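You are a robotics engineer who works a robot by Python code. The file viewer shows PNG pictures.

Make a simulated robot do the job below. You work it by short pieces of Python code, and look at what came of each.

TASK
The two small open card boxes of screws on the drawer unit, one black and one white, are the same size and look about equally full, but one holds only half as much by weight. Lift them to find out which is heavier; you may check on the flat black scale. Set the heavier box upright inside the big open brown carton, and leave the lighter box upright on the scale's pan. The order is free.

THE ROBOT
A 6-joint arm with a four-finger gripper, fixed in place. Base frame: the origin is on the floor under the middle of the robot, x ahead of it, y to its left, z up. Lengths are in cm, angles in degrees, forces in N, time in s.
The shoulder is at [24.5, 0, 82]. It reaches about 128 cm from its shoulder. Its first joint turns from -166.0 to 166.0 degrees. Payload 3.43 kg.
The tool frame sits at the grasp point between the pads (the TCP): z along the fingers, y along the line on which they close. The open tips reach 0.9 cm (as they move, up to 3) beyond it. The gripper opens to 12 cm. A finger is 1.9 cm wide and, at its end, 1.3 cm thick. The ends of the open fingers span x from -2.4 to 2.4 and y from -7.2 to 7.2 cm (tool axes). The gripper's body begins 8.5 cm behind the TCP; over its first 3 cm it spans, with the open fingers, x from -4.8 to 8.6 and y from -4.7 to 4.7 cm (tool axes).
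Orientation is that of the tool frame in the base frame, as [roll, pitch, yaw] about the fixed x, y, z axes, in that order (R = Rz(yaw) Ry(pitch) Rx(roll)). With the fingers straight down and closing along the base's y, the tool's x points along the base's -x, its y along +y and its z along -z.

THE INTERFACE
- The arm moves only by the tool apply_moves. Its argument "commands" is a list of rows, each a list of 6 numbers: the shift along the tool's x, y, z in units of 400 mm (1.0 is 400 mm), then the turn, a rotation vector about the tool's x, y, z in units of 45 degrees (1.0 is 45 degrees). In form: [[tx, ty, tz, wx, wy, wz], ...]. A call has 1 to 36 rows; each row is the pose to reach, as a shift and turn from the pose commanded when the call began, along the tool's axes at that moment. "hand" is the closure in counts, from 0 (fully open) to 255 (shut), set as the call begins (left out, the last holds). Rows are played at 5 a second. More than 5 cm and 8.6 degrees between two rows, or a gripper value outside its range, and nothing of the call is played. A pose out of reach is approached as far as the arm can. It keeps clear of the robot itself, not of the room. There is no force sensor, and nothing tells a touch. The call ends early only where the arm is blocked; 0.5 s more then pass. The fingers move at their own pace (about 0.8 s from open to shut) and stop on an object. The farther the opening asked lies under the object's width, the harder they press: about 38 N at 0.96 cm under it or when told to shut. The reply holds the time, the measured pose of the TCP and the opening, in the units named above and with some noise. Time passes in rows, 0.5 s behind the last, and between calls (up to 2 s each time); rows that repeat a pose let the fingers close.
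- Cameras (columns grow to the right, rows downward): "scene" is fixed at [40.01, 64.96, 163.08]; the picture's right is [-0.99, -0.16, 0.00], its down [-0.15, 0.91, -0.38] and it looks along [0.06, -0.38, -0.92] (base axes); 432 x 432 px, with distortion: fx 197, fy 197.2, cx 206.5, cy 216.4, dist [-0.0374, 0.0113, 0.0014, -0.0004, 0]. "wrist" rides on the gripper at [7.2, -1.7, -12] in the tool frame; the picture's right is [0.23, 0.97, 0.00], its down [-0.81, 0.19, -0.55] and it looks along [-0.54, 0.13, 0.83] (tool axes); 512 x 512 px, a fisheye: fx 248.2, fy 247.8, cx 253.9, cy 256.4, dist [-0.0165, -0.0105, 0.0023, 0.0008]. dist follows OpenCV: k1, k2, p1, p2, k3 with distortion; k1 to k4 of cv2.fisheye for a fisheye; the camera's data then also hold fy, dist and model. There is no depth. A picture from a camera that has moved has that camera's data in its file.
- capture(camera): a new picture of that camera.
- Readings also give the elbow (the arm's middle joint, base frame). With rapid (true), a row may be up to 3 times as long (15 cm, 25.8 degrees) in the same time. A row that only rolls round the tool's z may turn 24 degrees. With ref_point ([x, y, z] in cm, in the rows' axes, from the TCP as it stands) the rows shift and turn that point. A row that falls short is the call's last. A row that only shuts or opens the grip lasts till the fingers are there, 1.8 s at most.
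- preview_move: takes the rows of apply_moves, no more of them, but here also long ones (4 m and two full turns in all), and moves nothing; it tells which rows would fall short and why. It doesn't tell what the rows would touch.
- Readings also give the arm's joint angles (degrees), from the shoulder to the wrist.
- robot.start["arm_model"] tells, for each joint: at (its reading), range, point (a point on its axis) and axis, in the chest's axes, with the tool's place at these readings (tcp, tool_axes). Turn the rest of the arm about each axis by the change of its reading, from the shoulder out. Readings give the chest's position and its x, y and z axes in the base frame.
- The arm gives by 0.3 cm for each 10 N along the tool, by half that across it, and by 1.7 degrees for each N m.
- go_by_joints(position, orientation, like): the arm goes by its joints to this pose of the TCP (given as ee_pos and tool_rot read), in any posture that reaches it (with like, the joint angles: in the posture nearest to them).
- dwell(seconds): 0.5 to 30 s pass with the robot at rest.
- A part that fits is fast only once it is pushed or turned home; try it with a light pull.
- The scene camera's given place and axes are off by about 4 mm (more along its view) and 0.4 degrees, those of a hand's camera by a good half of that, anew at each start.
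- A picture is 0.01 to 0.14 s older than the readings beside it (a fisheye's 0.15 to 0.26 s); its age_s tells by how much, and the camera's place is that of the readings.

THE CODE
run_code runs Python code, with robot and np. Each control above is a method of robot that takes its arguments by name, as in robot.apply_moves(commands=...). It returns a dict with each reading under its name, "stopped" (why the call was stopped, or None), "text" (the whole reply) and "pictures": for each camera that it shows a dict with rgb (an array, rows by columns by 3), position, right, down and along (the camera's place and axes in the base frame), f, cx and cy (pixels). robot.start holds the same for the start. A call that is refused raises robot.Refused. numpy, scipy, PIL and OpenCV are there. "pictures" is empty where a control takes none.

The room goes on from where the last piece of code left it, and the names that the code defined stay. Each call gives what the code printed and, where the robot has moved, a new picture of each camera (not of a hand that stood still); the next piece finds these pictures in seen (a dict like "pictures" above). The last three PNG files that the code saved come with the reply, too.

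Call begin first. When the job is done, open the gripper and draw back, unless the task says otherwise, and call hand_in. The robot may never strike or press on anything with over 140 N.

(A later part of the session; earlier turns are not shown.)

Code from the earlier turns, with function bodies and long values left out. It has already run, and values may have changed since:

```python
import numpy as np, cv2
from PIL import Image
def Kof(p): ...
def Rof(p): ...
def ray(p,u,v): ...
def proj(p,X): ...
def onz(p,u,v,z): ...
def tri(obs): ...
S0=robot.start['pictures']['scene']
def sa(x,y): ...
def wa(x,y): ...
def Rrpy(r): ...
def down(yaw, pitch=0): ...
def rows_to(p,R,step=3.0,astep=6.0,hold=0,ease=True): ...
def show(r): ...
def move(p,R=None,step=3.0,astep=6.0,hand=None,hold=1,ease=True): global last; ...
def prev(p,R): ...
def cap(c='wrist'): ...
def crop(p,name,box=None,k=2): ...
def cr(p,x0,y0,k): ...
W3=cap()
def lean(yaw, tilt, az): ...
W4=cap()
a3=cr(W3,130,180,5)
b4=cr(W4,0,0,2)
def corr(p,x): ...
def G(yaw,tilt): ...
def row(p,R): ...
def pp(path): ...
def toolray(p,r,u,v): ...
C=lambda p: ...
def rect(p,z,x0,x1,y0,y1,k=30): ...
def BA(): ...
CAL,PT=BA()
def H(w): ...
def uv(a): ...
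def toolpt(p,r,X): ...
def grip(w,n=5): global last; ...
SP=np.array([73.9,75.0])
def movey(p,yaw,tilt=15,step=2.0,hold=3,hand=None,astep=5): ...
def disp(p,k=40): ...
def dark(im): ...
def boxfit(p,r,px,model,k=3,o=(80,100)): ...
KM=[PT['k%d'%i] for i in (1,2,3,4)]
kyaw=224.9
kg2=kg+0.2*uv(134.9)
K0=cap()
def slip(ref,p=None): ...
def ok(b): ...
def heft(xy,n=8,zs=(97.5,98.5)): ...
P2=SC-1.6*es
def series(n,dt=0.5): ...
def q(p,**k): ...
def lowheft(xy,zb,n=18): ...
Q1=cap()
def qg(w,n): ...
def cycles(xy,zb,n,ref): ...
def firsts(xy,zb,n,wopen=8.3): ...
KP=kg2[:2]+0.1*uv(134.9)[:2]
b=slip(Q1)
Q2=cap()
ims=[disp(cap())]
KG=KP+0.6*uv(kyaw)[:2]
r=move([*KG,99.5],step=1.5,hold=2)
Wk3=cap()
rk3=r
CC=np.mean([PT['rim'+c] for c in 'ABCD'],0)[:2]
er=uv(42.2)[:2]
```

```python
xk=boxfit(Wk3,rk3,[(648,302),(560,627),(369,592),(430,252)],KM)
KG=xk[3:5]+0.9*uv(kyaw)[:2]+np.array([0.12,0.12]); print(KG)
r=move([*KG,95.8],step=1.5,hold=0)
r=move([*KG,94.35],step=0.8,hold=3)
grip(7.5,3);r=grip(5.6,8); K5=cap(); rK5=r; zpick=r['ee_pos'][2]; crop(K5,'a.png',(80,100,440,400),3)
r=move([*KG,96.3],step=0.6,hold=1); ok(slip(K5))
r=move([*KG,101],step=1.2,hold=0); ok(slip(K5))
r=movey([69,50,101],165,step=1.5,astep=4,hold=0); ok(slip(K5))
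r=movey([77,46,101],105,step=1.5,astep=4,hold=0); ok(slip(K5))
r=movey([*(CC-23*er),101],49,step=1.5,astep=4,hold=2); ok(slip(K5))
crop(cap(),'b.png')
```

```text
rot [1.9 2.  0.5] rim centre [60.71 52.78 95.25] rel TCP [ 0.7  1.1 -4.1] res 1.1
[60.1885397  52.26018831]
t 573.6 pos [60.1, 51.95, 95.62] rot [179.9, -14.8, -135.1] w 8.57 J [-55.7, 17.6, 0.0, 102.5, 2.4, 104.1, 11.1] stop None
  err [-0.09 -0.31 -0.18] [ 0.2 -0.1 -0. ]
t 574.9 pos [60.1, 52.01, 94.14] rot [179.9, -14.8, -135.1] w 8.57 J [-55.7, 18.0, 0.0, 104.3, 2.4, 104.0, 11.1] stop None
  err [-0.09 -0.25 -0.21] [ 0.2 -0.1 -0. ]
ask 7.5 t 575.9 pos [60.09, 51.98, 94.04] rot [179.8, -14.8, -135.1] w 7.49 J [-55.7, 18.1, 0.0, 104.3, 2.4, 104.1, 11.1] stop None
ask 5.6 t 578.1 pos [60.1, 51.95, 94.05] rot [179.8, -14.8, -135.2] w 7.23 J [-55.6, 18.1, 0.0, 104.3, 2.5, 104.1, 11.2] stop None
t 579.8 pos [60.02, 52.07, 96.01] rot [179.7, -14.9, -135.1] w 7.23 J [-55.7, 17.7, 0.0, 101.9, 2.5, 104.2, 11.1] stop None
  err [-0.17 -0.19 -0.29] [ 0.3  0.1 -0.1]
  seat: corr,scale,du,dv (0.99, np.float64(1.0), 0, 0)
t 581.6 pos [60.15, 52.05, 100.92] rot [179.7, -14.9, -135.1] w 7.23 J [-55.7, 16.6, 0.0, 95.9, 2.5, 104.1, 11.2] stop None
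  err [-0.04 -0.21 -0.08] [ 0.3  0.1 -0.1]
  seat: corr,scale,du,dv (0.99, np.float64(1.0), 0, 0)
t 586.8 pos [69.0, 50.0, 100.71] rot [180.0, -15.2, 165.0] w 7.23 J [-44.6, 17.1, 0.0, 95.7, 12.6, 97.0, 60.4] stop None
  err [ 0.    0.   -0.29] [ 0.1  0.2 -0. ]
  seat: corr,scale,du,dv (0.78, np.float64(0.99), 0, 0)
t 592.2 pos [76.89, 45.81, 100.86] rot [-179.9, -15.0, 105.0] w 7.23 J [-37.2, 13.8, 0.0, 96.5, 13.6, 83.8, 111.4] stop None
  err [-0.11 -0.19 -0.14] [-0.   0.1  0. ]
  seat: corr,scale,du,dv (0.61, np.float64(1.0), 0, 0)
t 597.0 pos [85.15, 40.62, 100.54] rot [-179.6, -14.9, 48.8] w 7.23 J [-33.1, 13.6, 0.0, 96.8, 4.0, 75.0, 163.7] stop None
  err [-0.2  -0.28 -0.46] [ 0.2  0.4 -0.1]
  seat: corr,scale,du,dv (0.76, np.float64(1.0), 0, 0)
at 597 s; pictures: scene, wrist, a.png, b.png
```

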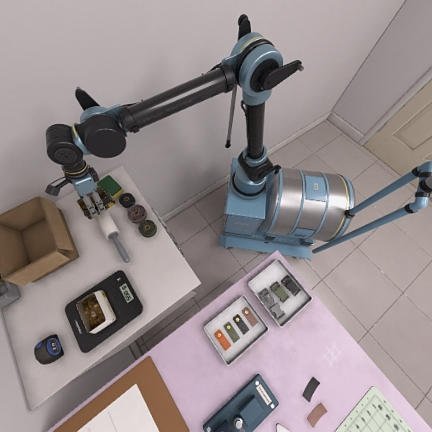

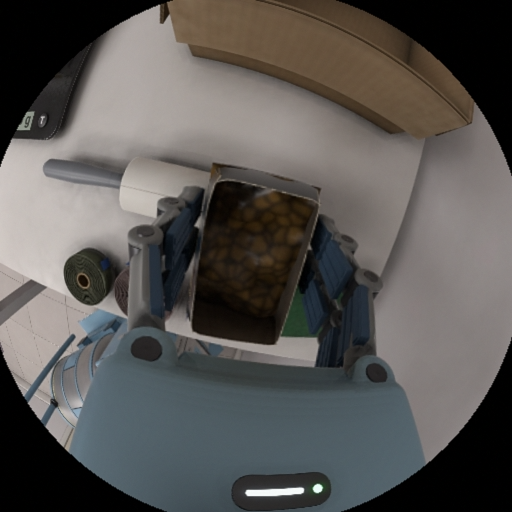

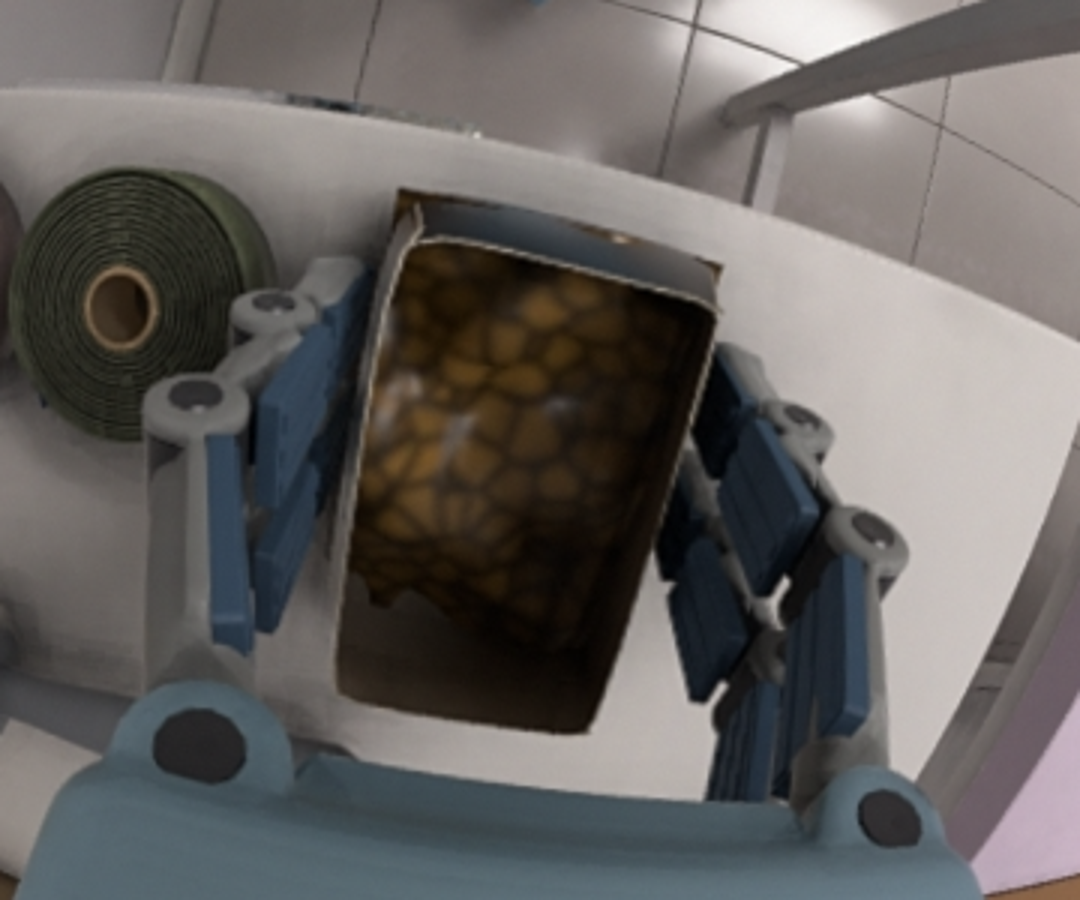

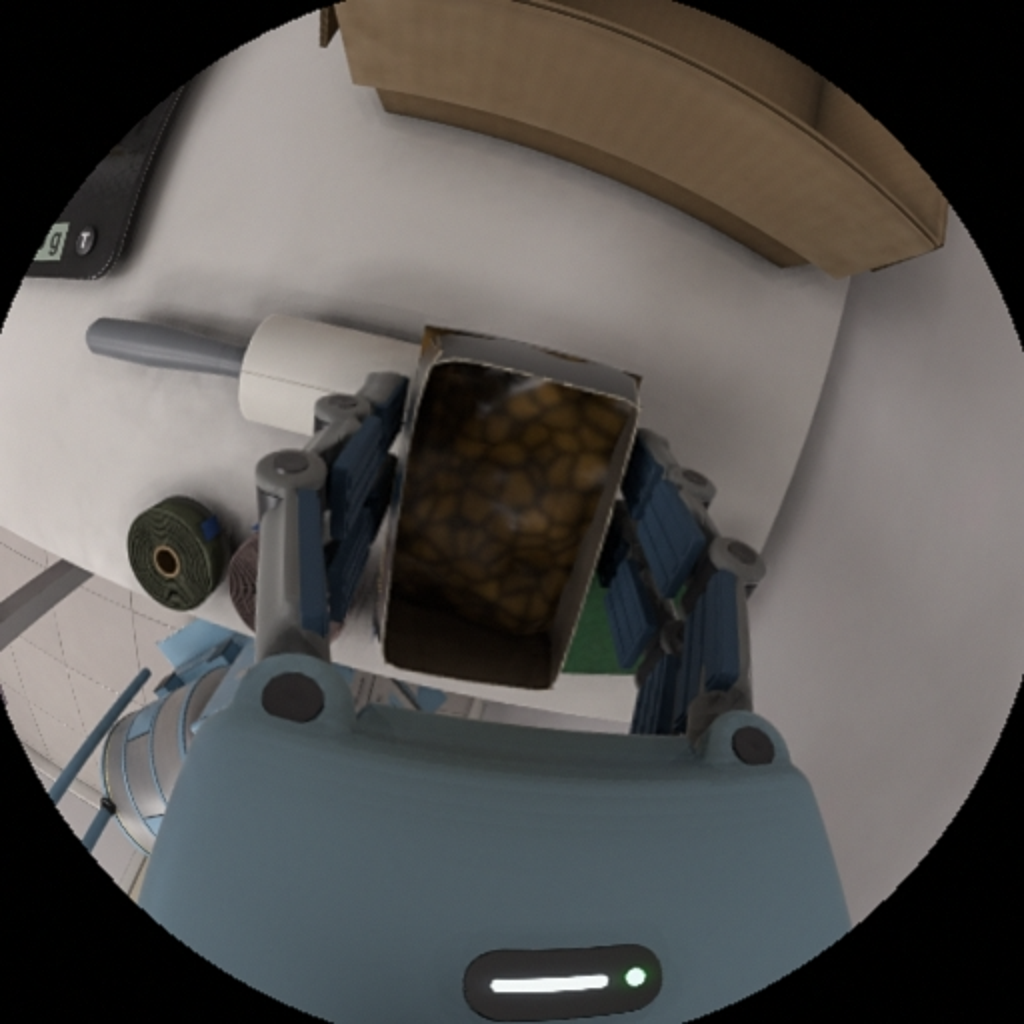

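```python
xb=boxfit(K5,rK5,[(716,312),(589,733),(337,692),(410,240)],KM)
r=move([*(CC-22*er),109.3],step=1.5,hold=0); ok(slip(K5))
r=move([*(CC-11*er),109.3],step=1.5,hold=1); ok(slip(K5)); V1=cap()
r=move([*(CC-2*er),109.0],step=1.5,hold=3); ok(slip(K5)); V2=cap()
def overlay(p,name,k=2):
    im=cv2.resize(p['rgb'],None,fx=k,fy=k,interpolation=cv2.INTER_CUBIC)
    P=[PT['rim'+c] for c in 'ABCDA']
    for a,b in zip(P,P[1:]):
        for u in proj(C(p),a+np.linspace(0,1,15)[:,None]*(b-a)): cv2.circle(im,(int((u[0]+.5)*k),int((u[1]+.5)*k)),2,(0,255,0),-1)
    Image.fromarray(im).save(name)
overlay(V1,'a.png');overlay(V2,'b.png')
```

```text
rot [1.8 2.1 0.4] rim centre [60.78 52.74 95.25] rel TCP [0.68 0.79 1.2 ] res 2.1
t 599.1 pos [86.04, 41.42, 109.07] rot [-179.6, -14.9, 48.8] w 7.23 J [-33.3, 14.6, 0.0, 85.5, 4.0, 75.0, 163.8] stop None
  err [-0.05 -0.15 -0.23] [ 0.2  0.4 -0.1]
  seat: corr,scale,du,dv (0.76, np.float64(1.0), 0, 0)
t 601.8 pos [94.14, 48.65, 108.93] rot [-179.6, -14.9, 48.8] w 7.23 J [-34.5, 28.7, 0.0, 79.6, 3.7, 74.9, 165.0] stop None
  err [-0.1  -0.31 -0.37] [ 0.2  0.4 -0.1]
  seat: corr,scale,du,dv (0.8, np.float64(1.0), 0, 0)
t 604.5 pos [100.74, 54.93, 108.7] rot [-179.6, -14.9, 48.8] w 7.23 J [-35.4, 45.2, 0.0, 68.2, 3.4, 74.8, 166.0] stop None
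  err [-0.16 -0.08 -0.3 ] [ 0.2  0.4 -0.1]
  seat: corr,scale,du,dv (0.82, np.float64(1.0), 0, 0)
at 605 s; pictures: scene, wrist, a.png, b.png
```

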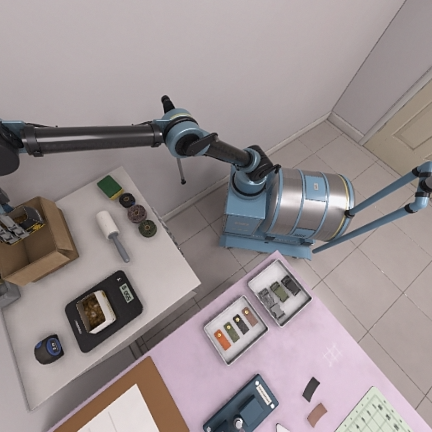

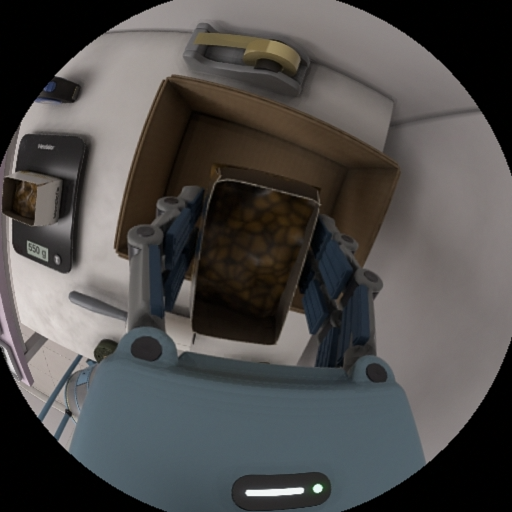

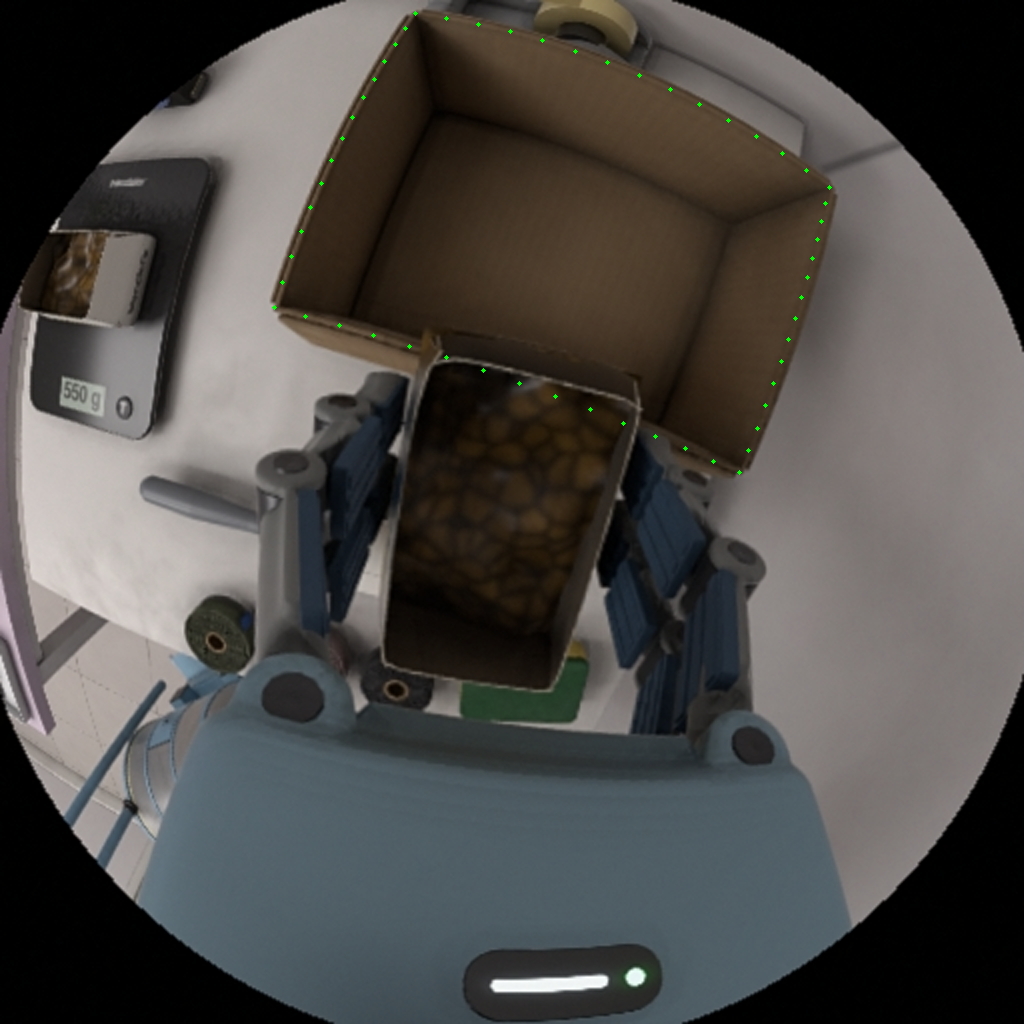

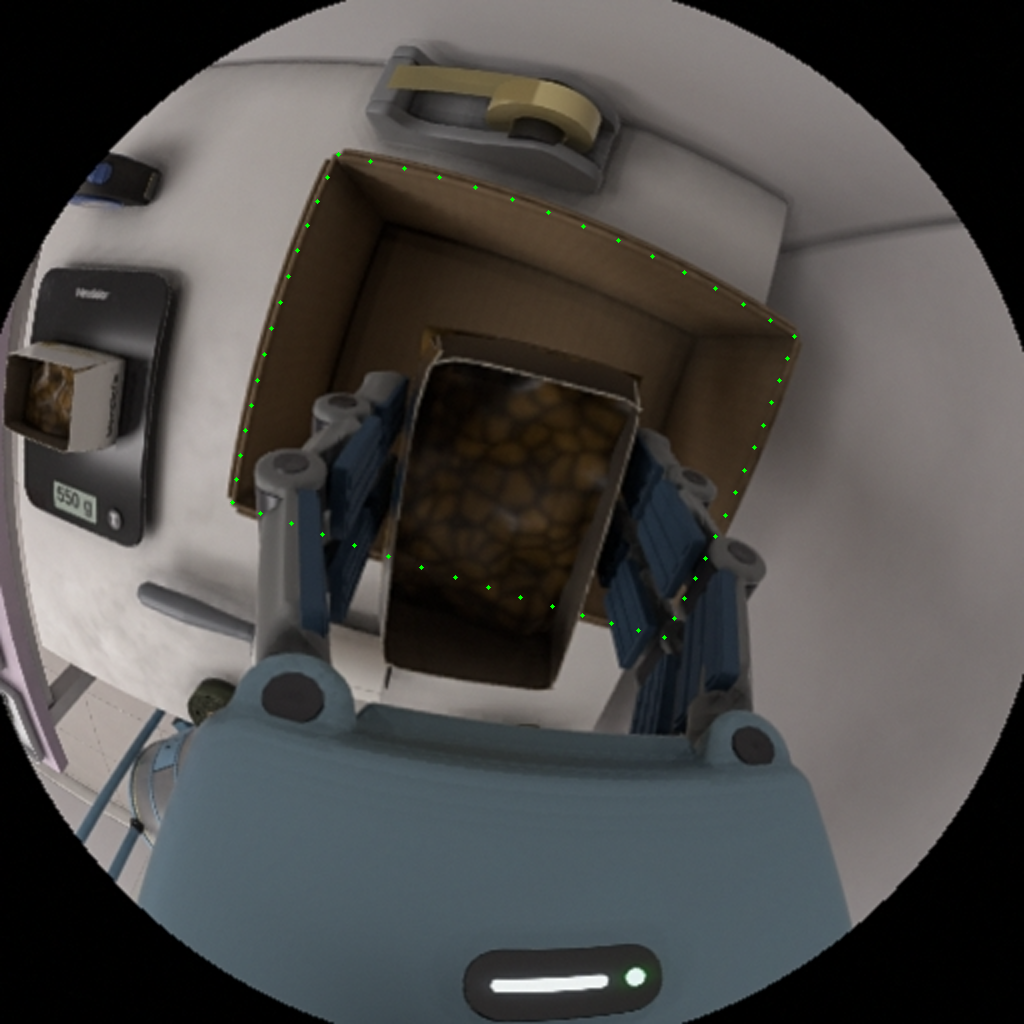

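```python
v1=cr(C(V1),0,0,2);v2=cr(C(V2),0,0,2)
for o in ([v1(436,115),v2(386,224)],[v1(730,221),v2(693,335),(C(W3),)+a3(393,597)[1:],(C(W4),)+b4(567,546)[1:]]):
    X,e=tri(o); print(X,e,'radial',((X[:2]-CC)@er).round(2))
T=CC+1.4*er+np.array([0.05,0.1])
r=move([*(CC+0.2*er),108.0],step=1,hold=0)
r=move([*(CC+1.1*er),106.2],step=0.8,hold=0)
r=move([*T,103],step=0.8,hold=2); ok(slip(K5)); overlay(cap(),'a.png')
r=move([*T,98],step=0.9,hold=2); ok(slip(K5)); overlay(cap(),'b.png')
crop(cap('scene'),'c.png',(0,160,120,310),7)
```

```text
[100.98  69.82  89.62] [array([-0.6, -0.2]), array([0.7, 0.2])] radial 8.01
[115.73  53.66  90.28] [array([-0.9,  1.6]), array([0.6, 0.1]), array([1.2, 0.6]), array([-0.4,  0.3])] radial 8.08
t 605.7 pos [102.43, 56.27, 107.83] rot [-179.6, -14.9, 48.8] w 7.23 J [-35.5, 51.8, 0.0, 63.4, 3.4, 74.9, 166.1] stop None
  err [-0.1  -0.21 -0.17] [ 0.2  0.4 -0.1]
t 607.0 pos [103.2, 57.13, 106.03] rot [-179.6, -14.9, 48.8] w 7.23 J [-35.7, 52.6, 0.0, 65.0, 3.4, 74.8, 166.3] stop None
  err [ 0.    0.04 -0.17] [ 0.2  0.4 -0.1]
t 608.9 pos [103.41, 57.26, 102.78] rot [-179.6, -14.9, 48.8] w 7.23 J [-35.6, 49.3, 0.0, 72.7, 3.4, 74.8, 166.2] stop None
  err [-0.06 -0.13 -0.22] [ 0.2  0.4 -0.1]
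  seat: corr,scale,du,dv (0.82, np.float64(1.0), 0, 0)
t 611.9 pos [103.45, 57.22, 97.8] rot [-179.6, -14.9, 48.8] w 7.23 J [-35.6, 46.9, 0.0, 81.4, 3.4, 74.8, 166.2] stop None
  err [-0.02 -0.17 -0.2 ] [ 0.2  0.4 -0.1]
  seat: corr,scale,du,dv (0.82, np.float64(1.0), 0, 0)
at 612 s; pictures: scene, wrist, a.png, b.png, c.png
```

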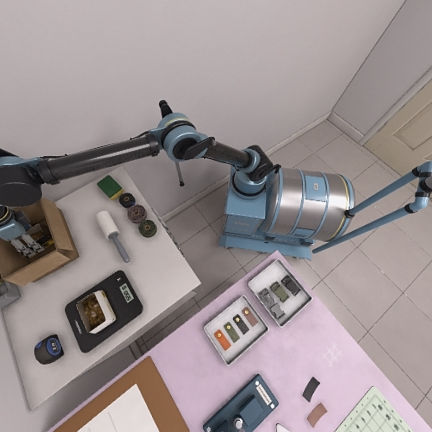

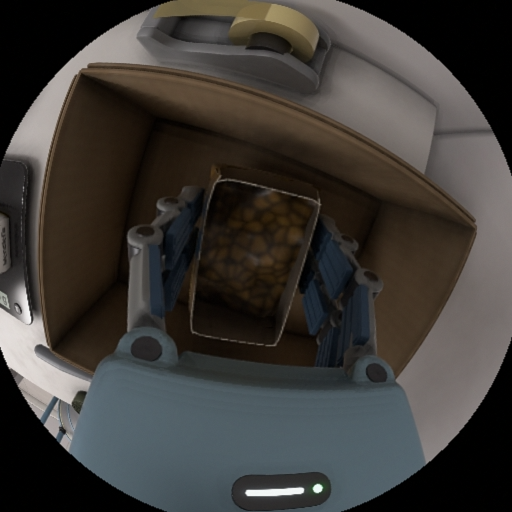

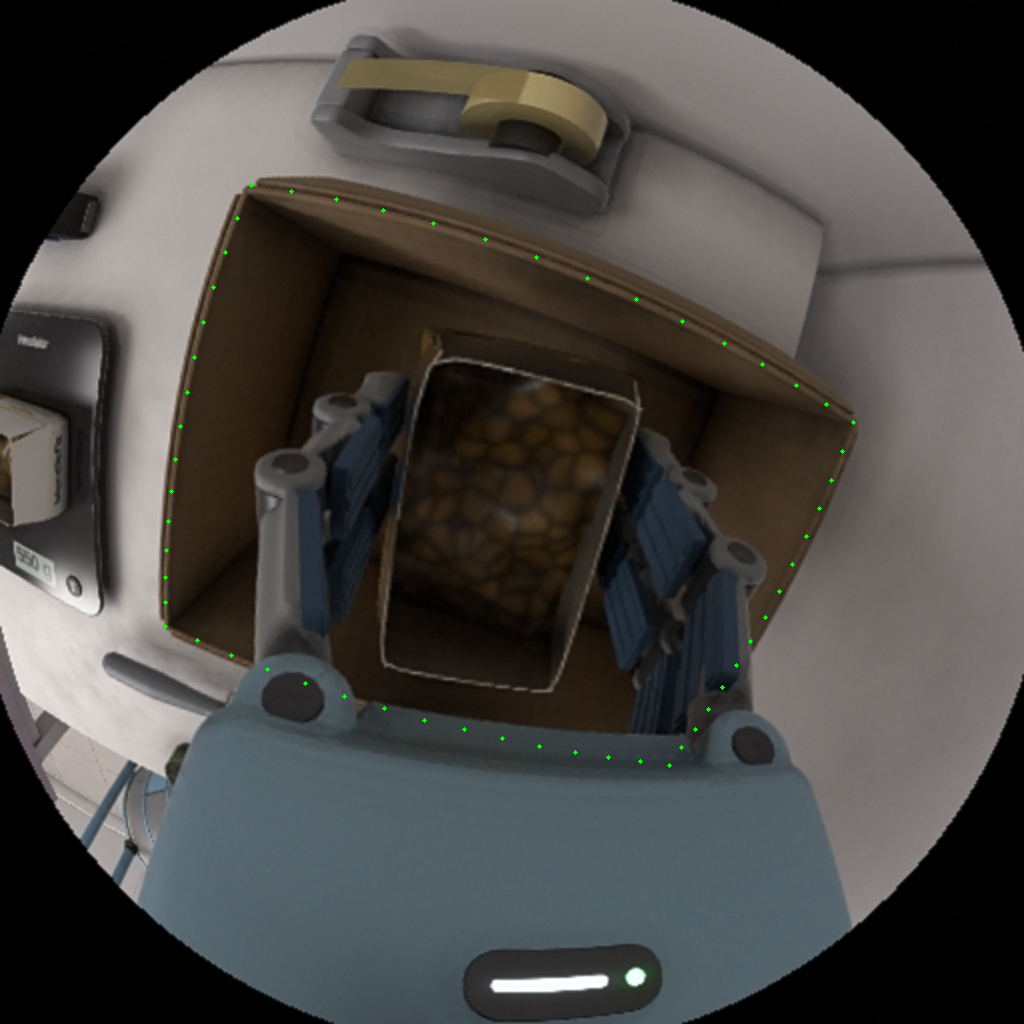

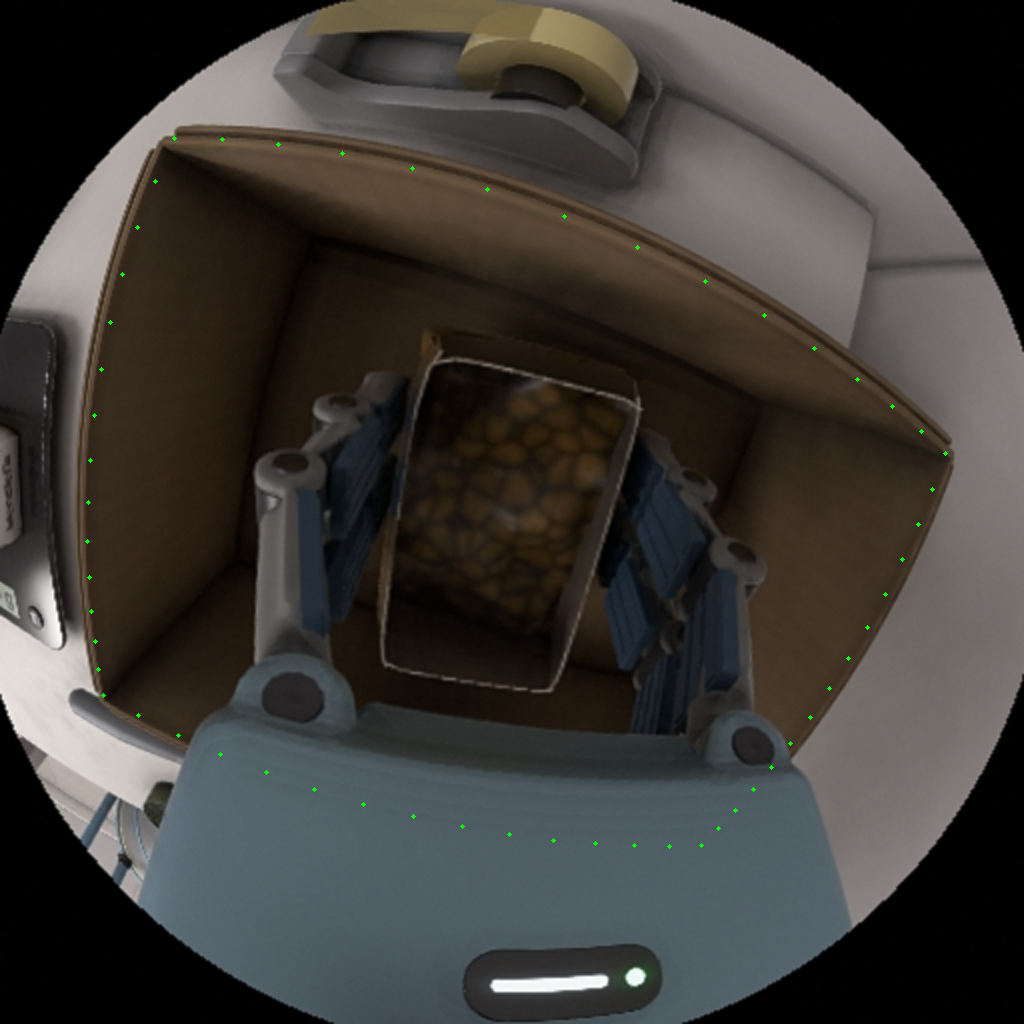

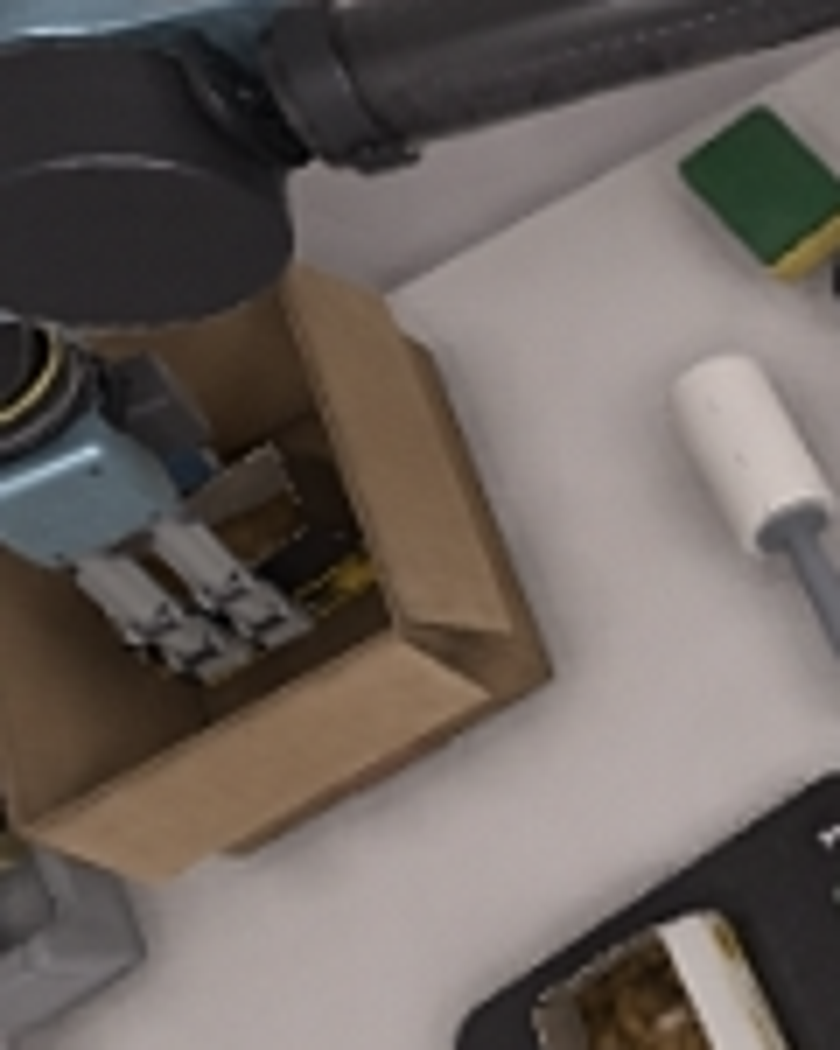

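```python
r=move([*T,95.6],step=0.7,hold=2); ok(slip(K5))
for z in np.arange(95.3,93.9,-0.2):
    e=q([*T,z],step=1,hold=1,ease=False); print(round(z,2),last['ee_pos'],last['tool_rot'],e)
    if e[2]>0.03: break
slip(K5); overlay(cap(),'a.png')
```

```text
t 613.7 pos [103.34, 57.17, 95.53] rot [-179.6, -14.9, 48.8] w 7.23 J [-35.5, 46.1, 0.0, 85.0, 3.4, 74.8, 166.1] stop None
  err [-0.13 -0.22 -0.07] [ 0.2  0.4 -0.1]
  seat: corr,scale,du,dv (0.82, np.float64(1.0), 0, 0)
95.3 [103.38, 57.06, 95.12] [-179.6, -14.9, 48.8] [-0.09 -0.33 -0.18]
95.1 [103.29, 57.17, 94.92] [-179.6, -15.0, 48.8] [-0.18 -0.22 -0.18]
94.9 [103.52, 57.28, 94.84] [-179.6, -15.0, 48.8] [ 0.05 -0.11 -0.06]
94.7 [103.48, 57.39, 94.62] [-180.0, -15.0, 49.0] [ 0.01 -0.   -0.08]
94.5 [103.36, 57.35, 94.65] [179.8, -15.0, 49.1] [-0.11 -0.04  0.15]
  seat: corr,scale,du,dv (0.81, np.float64(1.0), 0, 0)
at 617 s; pictures: scene, wrist, a.png
```

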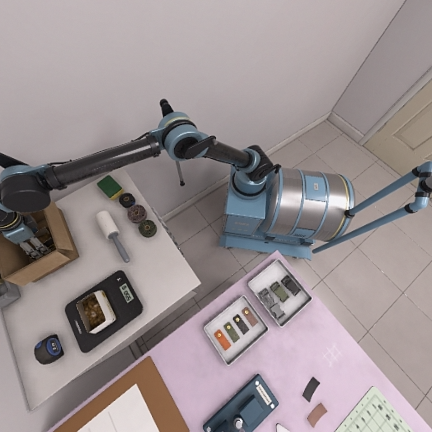

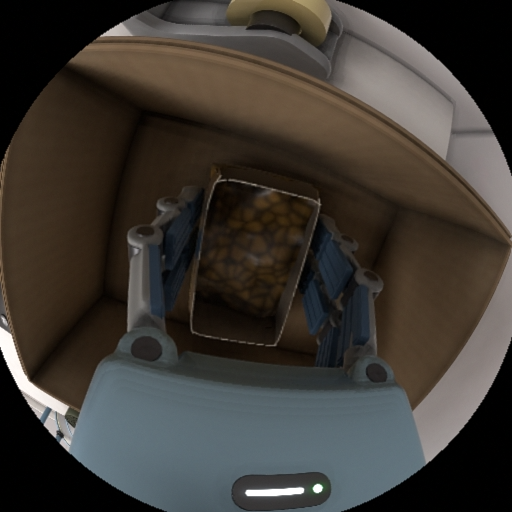

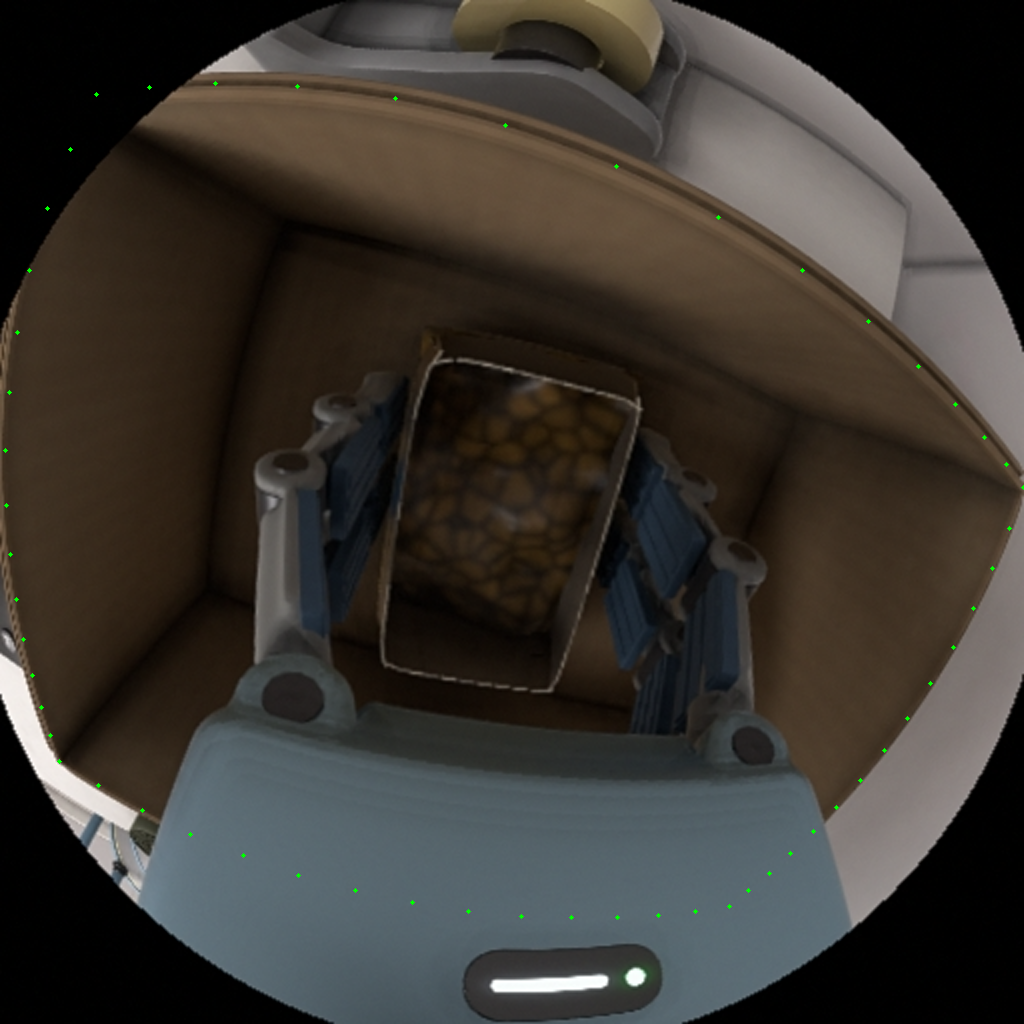

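```python
r=move([*T,94.7],step=1,hold=1)
grip(9.4,5); slip(K5)
r=move([*T,99],step=0.9,hold=0)
r=move([*T,104.5],step=1.2,hold=0)
r=move([*(CC+0.2*er),107.5],step=1.2,hold=0)
r=move([*(CC-3*er),109.5],step=1.5,hold=2)
V3=cap(); overlay(V3,'a.png')
```

```text
t 617.6 pos [103.34, 57.25, 94.68] rot [179.9, -15.0, 49.1] w 7.23 J [-35.7, 46.3, 0.0, 86.0, 2.9, 74.9, 166.2] stop None
  err [-0.13 -0.14 -0.02] [-0.1 -0.1  0.1]
ask 9.4 t 619.0 pos [103.37, 57.28, 94.53] rot [-179.9, -14.8, 49.1] w 9.36 J [-35.7, 46.3, 0.0, 86.2, 3.1, 74.9, 166.1] stop None
  seat: corr,scale,du,dv (0.79, np.float64(1.01), 0, 1)
t 620.9 pos [103.31, 57.15, 98.77] rot [-179.9, -14.8, 49.1] w 9.36 J [-35.7, 47.1, 0.0, 80.0, 3.0, 75.0, 166.2] stop None
  err [-0.16 -0.24 -0.23] [-0.1  0.2  0.1]
t 623.0 pos [103.42, 57.1, 104.26] rot [-179.9, -14.8, 49.1] w 9.36 J [-35.7, 51.0, 0.0, 69.0, 3.0, 75.0, 166.2] stop None
  err [-0.05 -0.29 -0.24] [-0.1  0.2  0.1]
t 624.9 pos [102.49, 56.42, 107.12] rot [-179.9, -14.8, 49.1] w 9.36 J [-35.6, 51.0, 0.0, 65.0, 3.1, 75.0, 166.1] stop None
  err [-0.04 -0.06 -0.38] [-0.1  0.2  0.1]
t 626.4 pos [100.01, 53.98, 109.19] rot [-179.9, -14.8, 49.1] w 9.36 J [-35.3, 43.2, 0.0, 69.2, 3.2, 75.0, 165.8] stop None
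  err [-0.15 -0.35 -0.31] [-0.1  0.2  0.1]
at 626 s; pictures: scene, wrist, a.png
```

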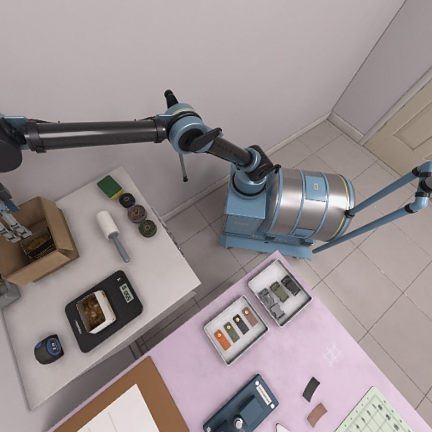

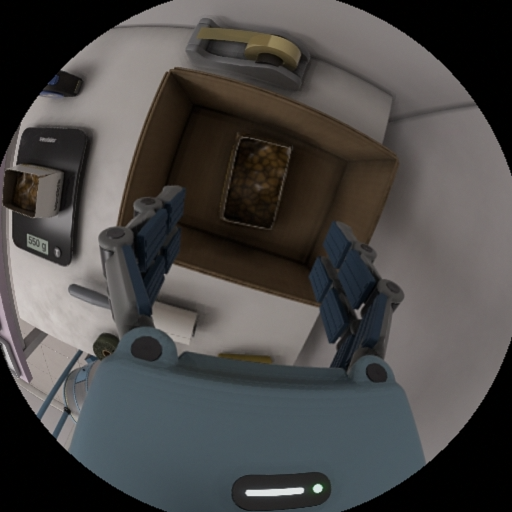

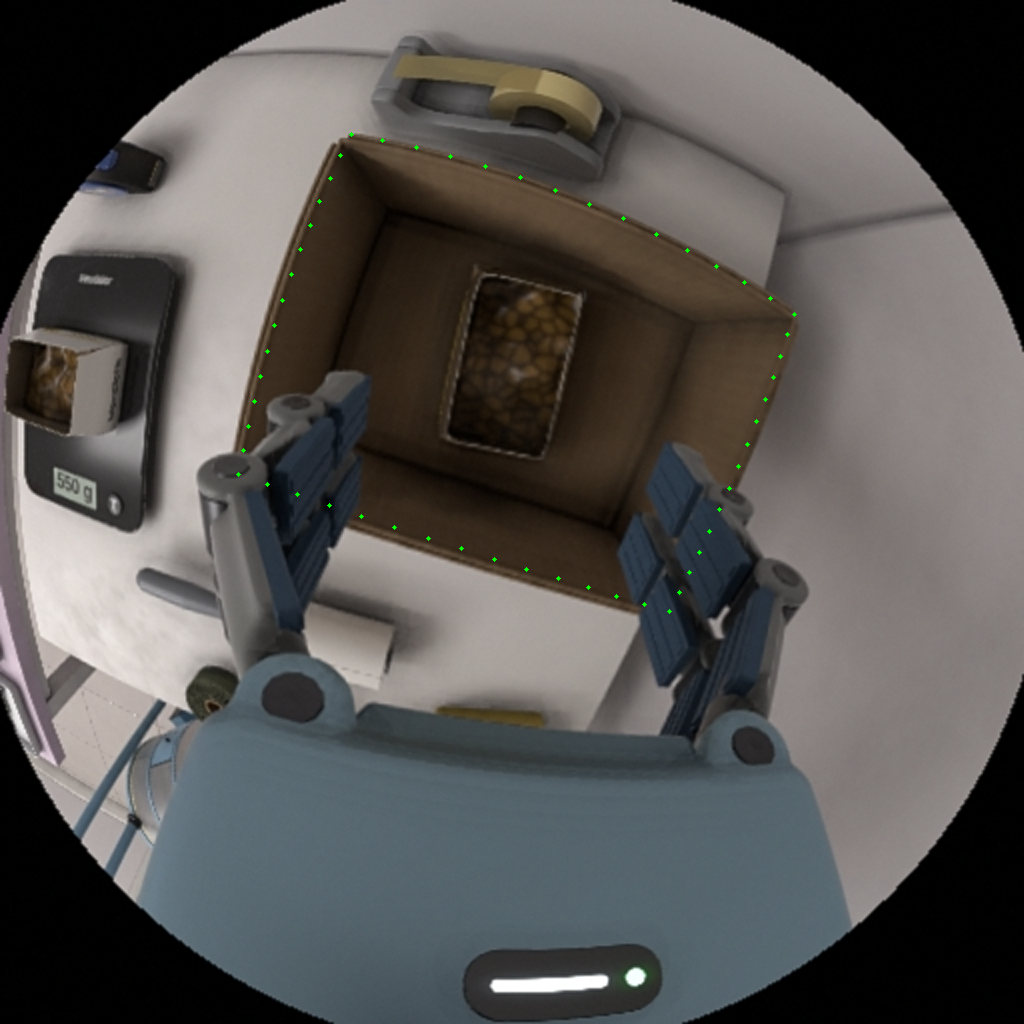

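```python
r=move([*(CC-22*er),114],step=3,hold=0,hand=0)
r=movey([68,42,116],115,tilt=8,step=4,astep=7,hold=0)
r=move([45,42,118],down(180),step=4,astep=7,hold=2)
robot.dwell(seconds=2)
SE=cap('scene')
a=S0['rgb'][150:420,0:230];b=SE['rgb'][150:420,0:230]
Image.fromarray(np.hstack([a,b])).resize((1610,945),Image.BICUBIC).save('a.png')
g0=cv2.cvtColor(S0['rgb'],cv2.COLOR_RGB2GRAY);g1=cv2.cvtColor(SE['rgb'],cv2.COLOR_RGB2GRAY)
pts=np.float32([[58,249],[78,256],[38,196],[69,259],[146,227],[136,213],[126,198],[110,187],[126,259],[104,215],[53,346],[119,279],[84,351],[18,293]]).reshape(-1,1,2)
p1,st,_=cv2.calcOpticalFlowPyrLK(g0,g1,pts,None,winSize=(11,11),maxLevel=1)
print((p1-pts)[:,0].round(2))
```

```text
t 629.1 pos [85.74, 41.31, 113.57] rot [-180.0, -15.1, 49.0] w 11.98 J [-33.4, 15.0, 0.0, 79.5, 3.8, 74.8, 163.7] stop None
  err [-0.35 -0.26 -0.43] [ 0.1 -0.1 -0. ]
t 632.6 pos [67.9, 41.71, 115.8] rot [-180.0, -8.2, 115.1] w 11.98 J [-41.8, 5.3, 0.0, 78.1, 7.4, 87.1, 106.6] stop None
  err [-0.1  -0.29 -0.2 ] [0.2 0.1 0.1]
t 636.1 pos [44.86, 41.76, 117.93] rot [-179.9, -0.2, 179.8] w 11.98 J [-66.1, -8.0, 0.0, 74.9, -0.5, 89.7, 66.3] stop None
  err [-0.14 -0.24 -0.07] [-0.1  0.2 -0.2]
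[[ 0.71  0.09]
 [ 0.26 -0.02]
 [ 0.34 -0.7 ]
 [ 0.37 -0.14]
 [ 0.04  0.01]
 [ 0.14 -0.06]
 [ 0.04  0.15]
 [-0.17 -0.11]
 [-0.55 -0.41]
 [ 0.28 -0.31]
 [-0.01  0.  ]
 [-0.04  0.01]
 [-0.01  0.01]
 [ 0.03  0.04]]
at 638 s; pictures: scene, wrist, a.png
```

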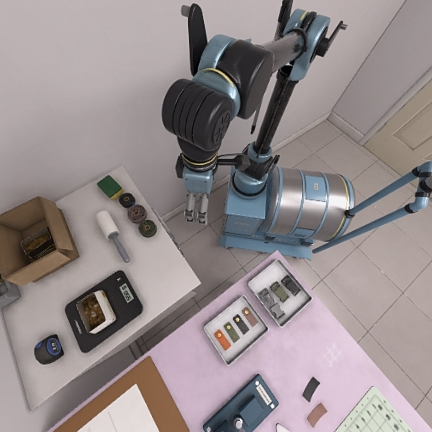

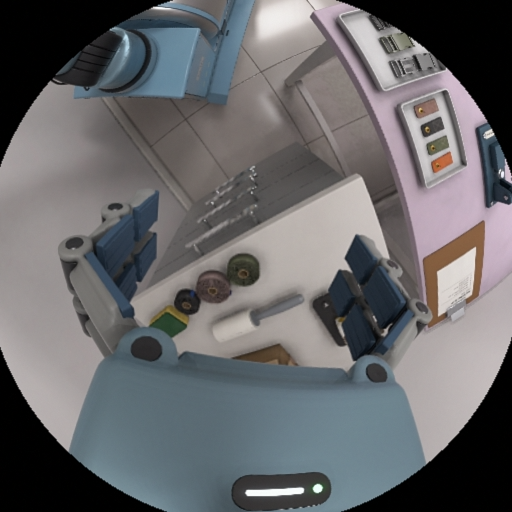

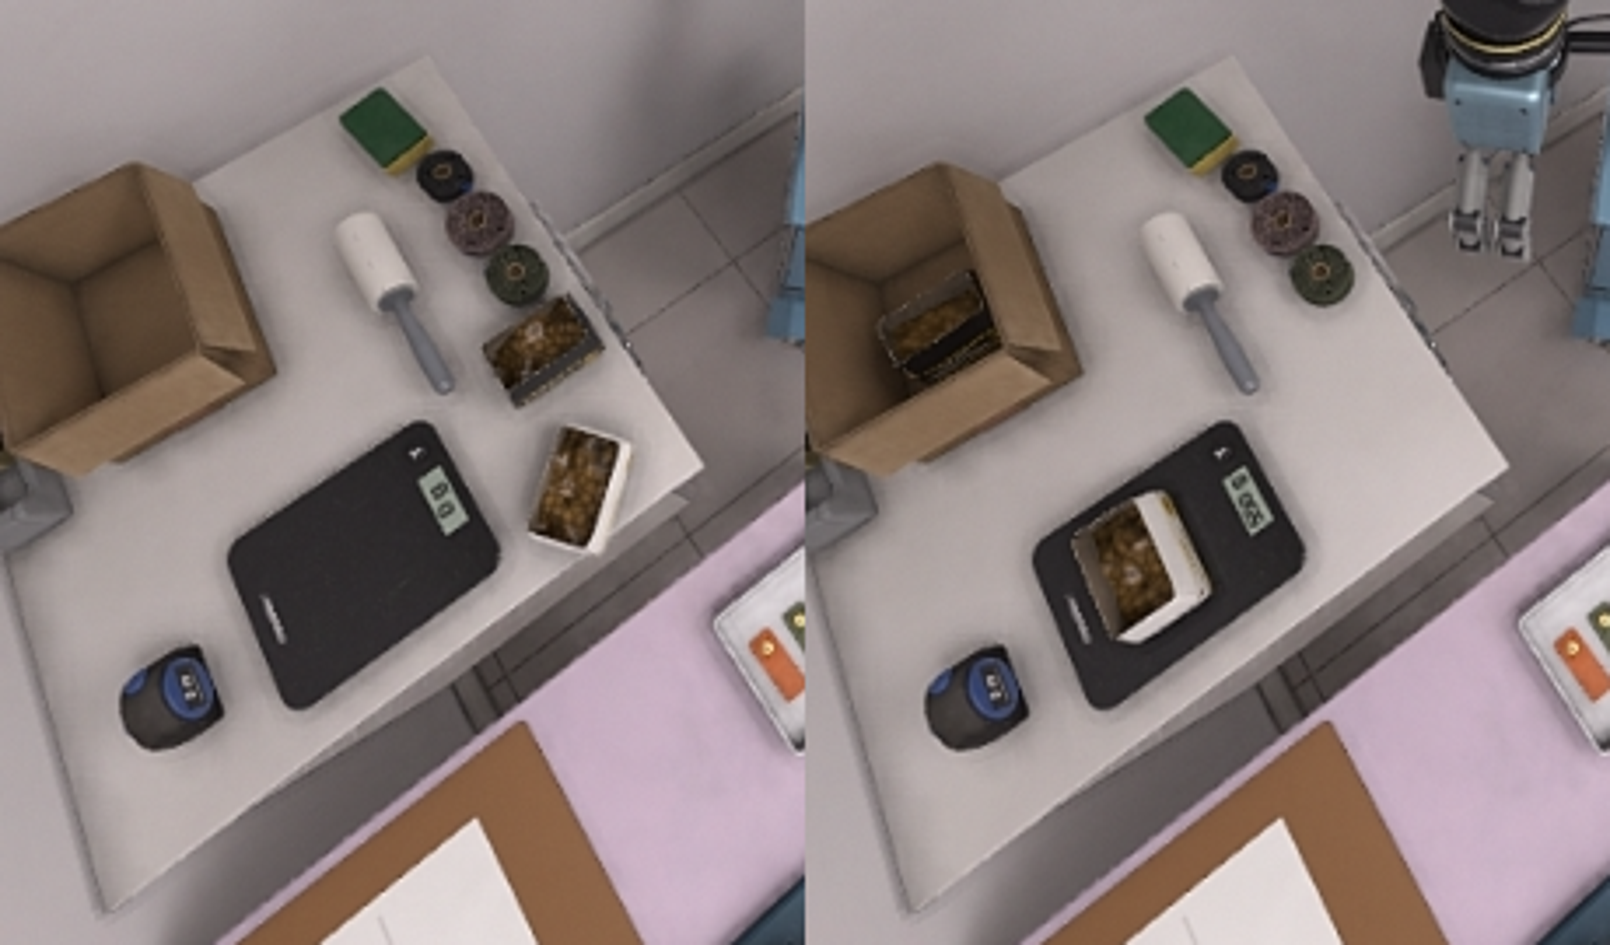

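Request:
hand_in()

```text
Handed in.
```

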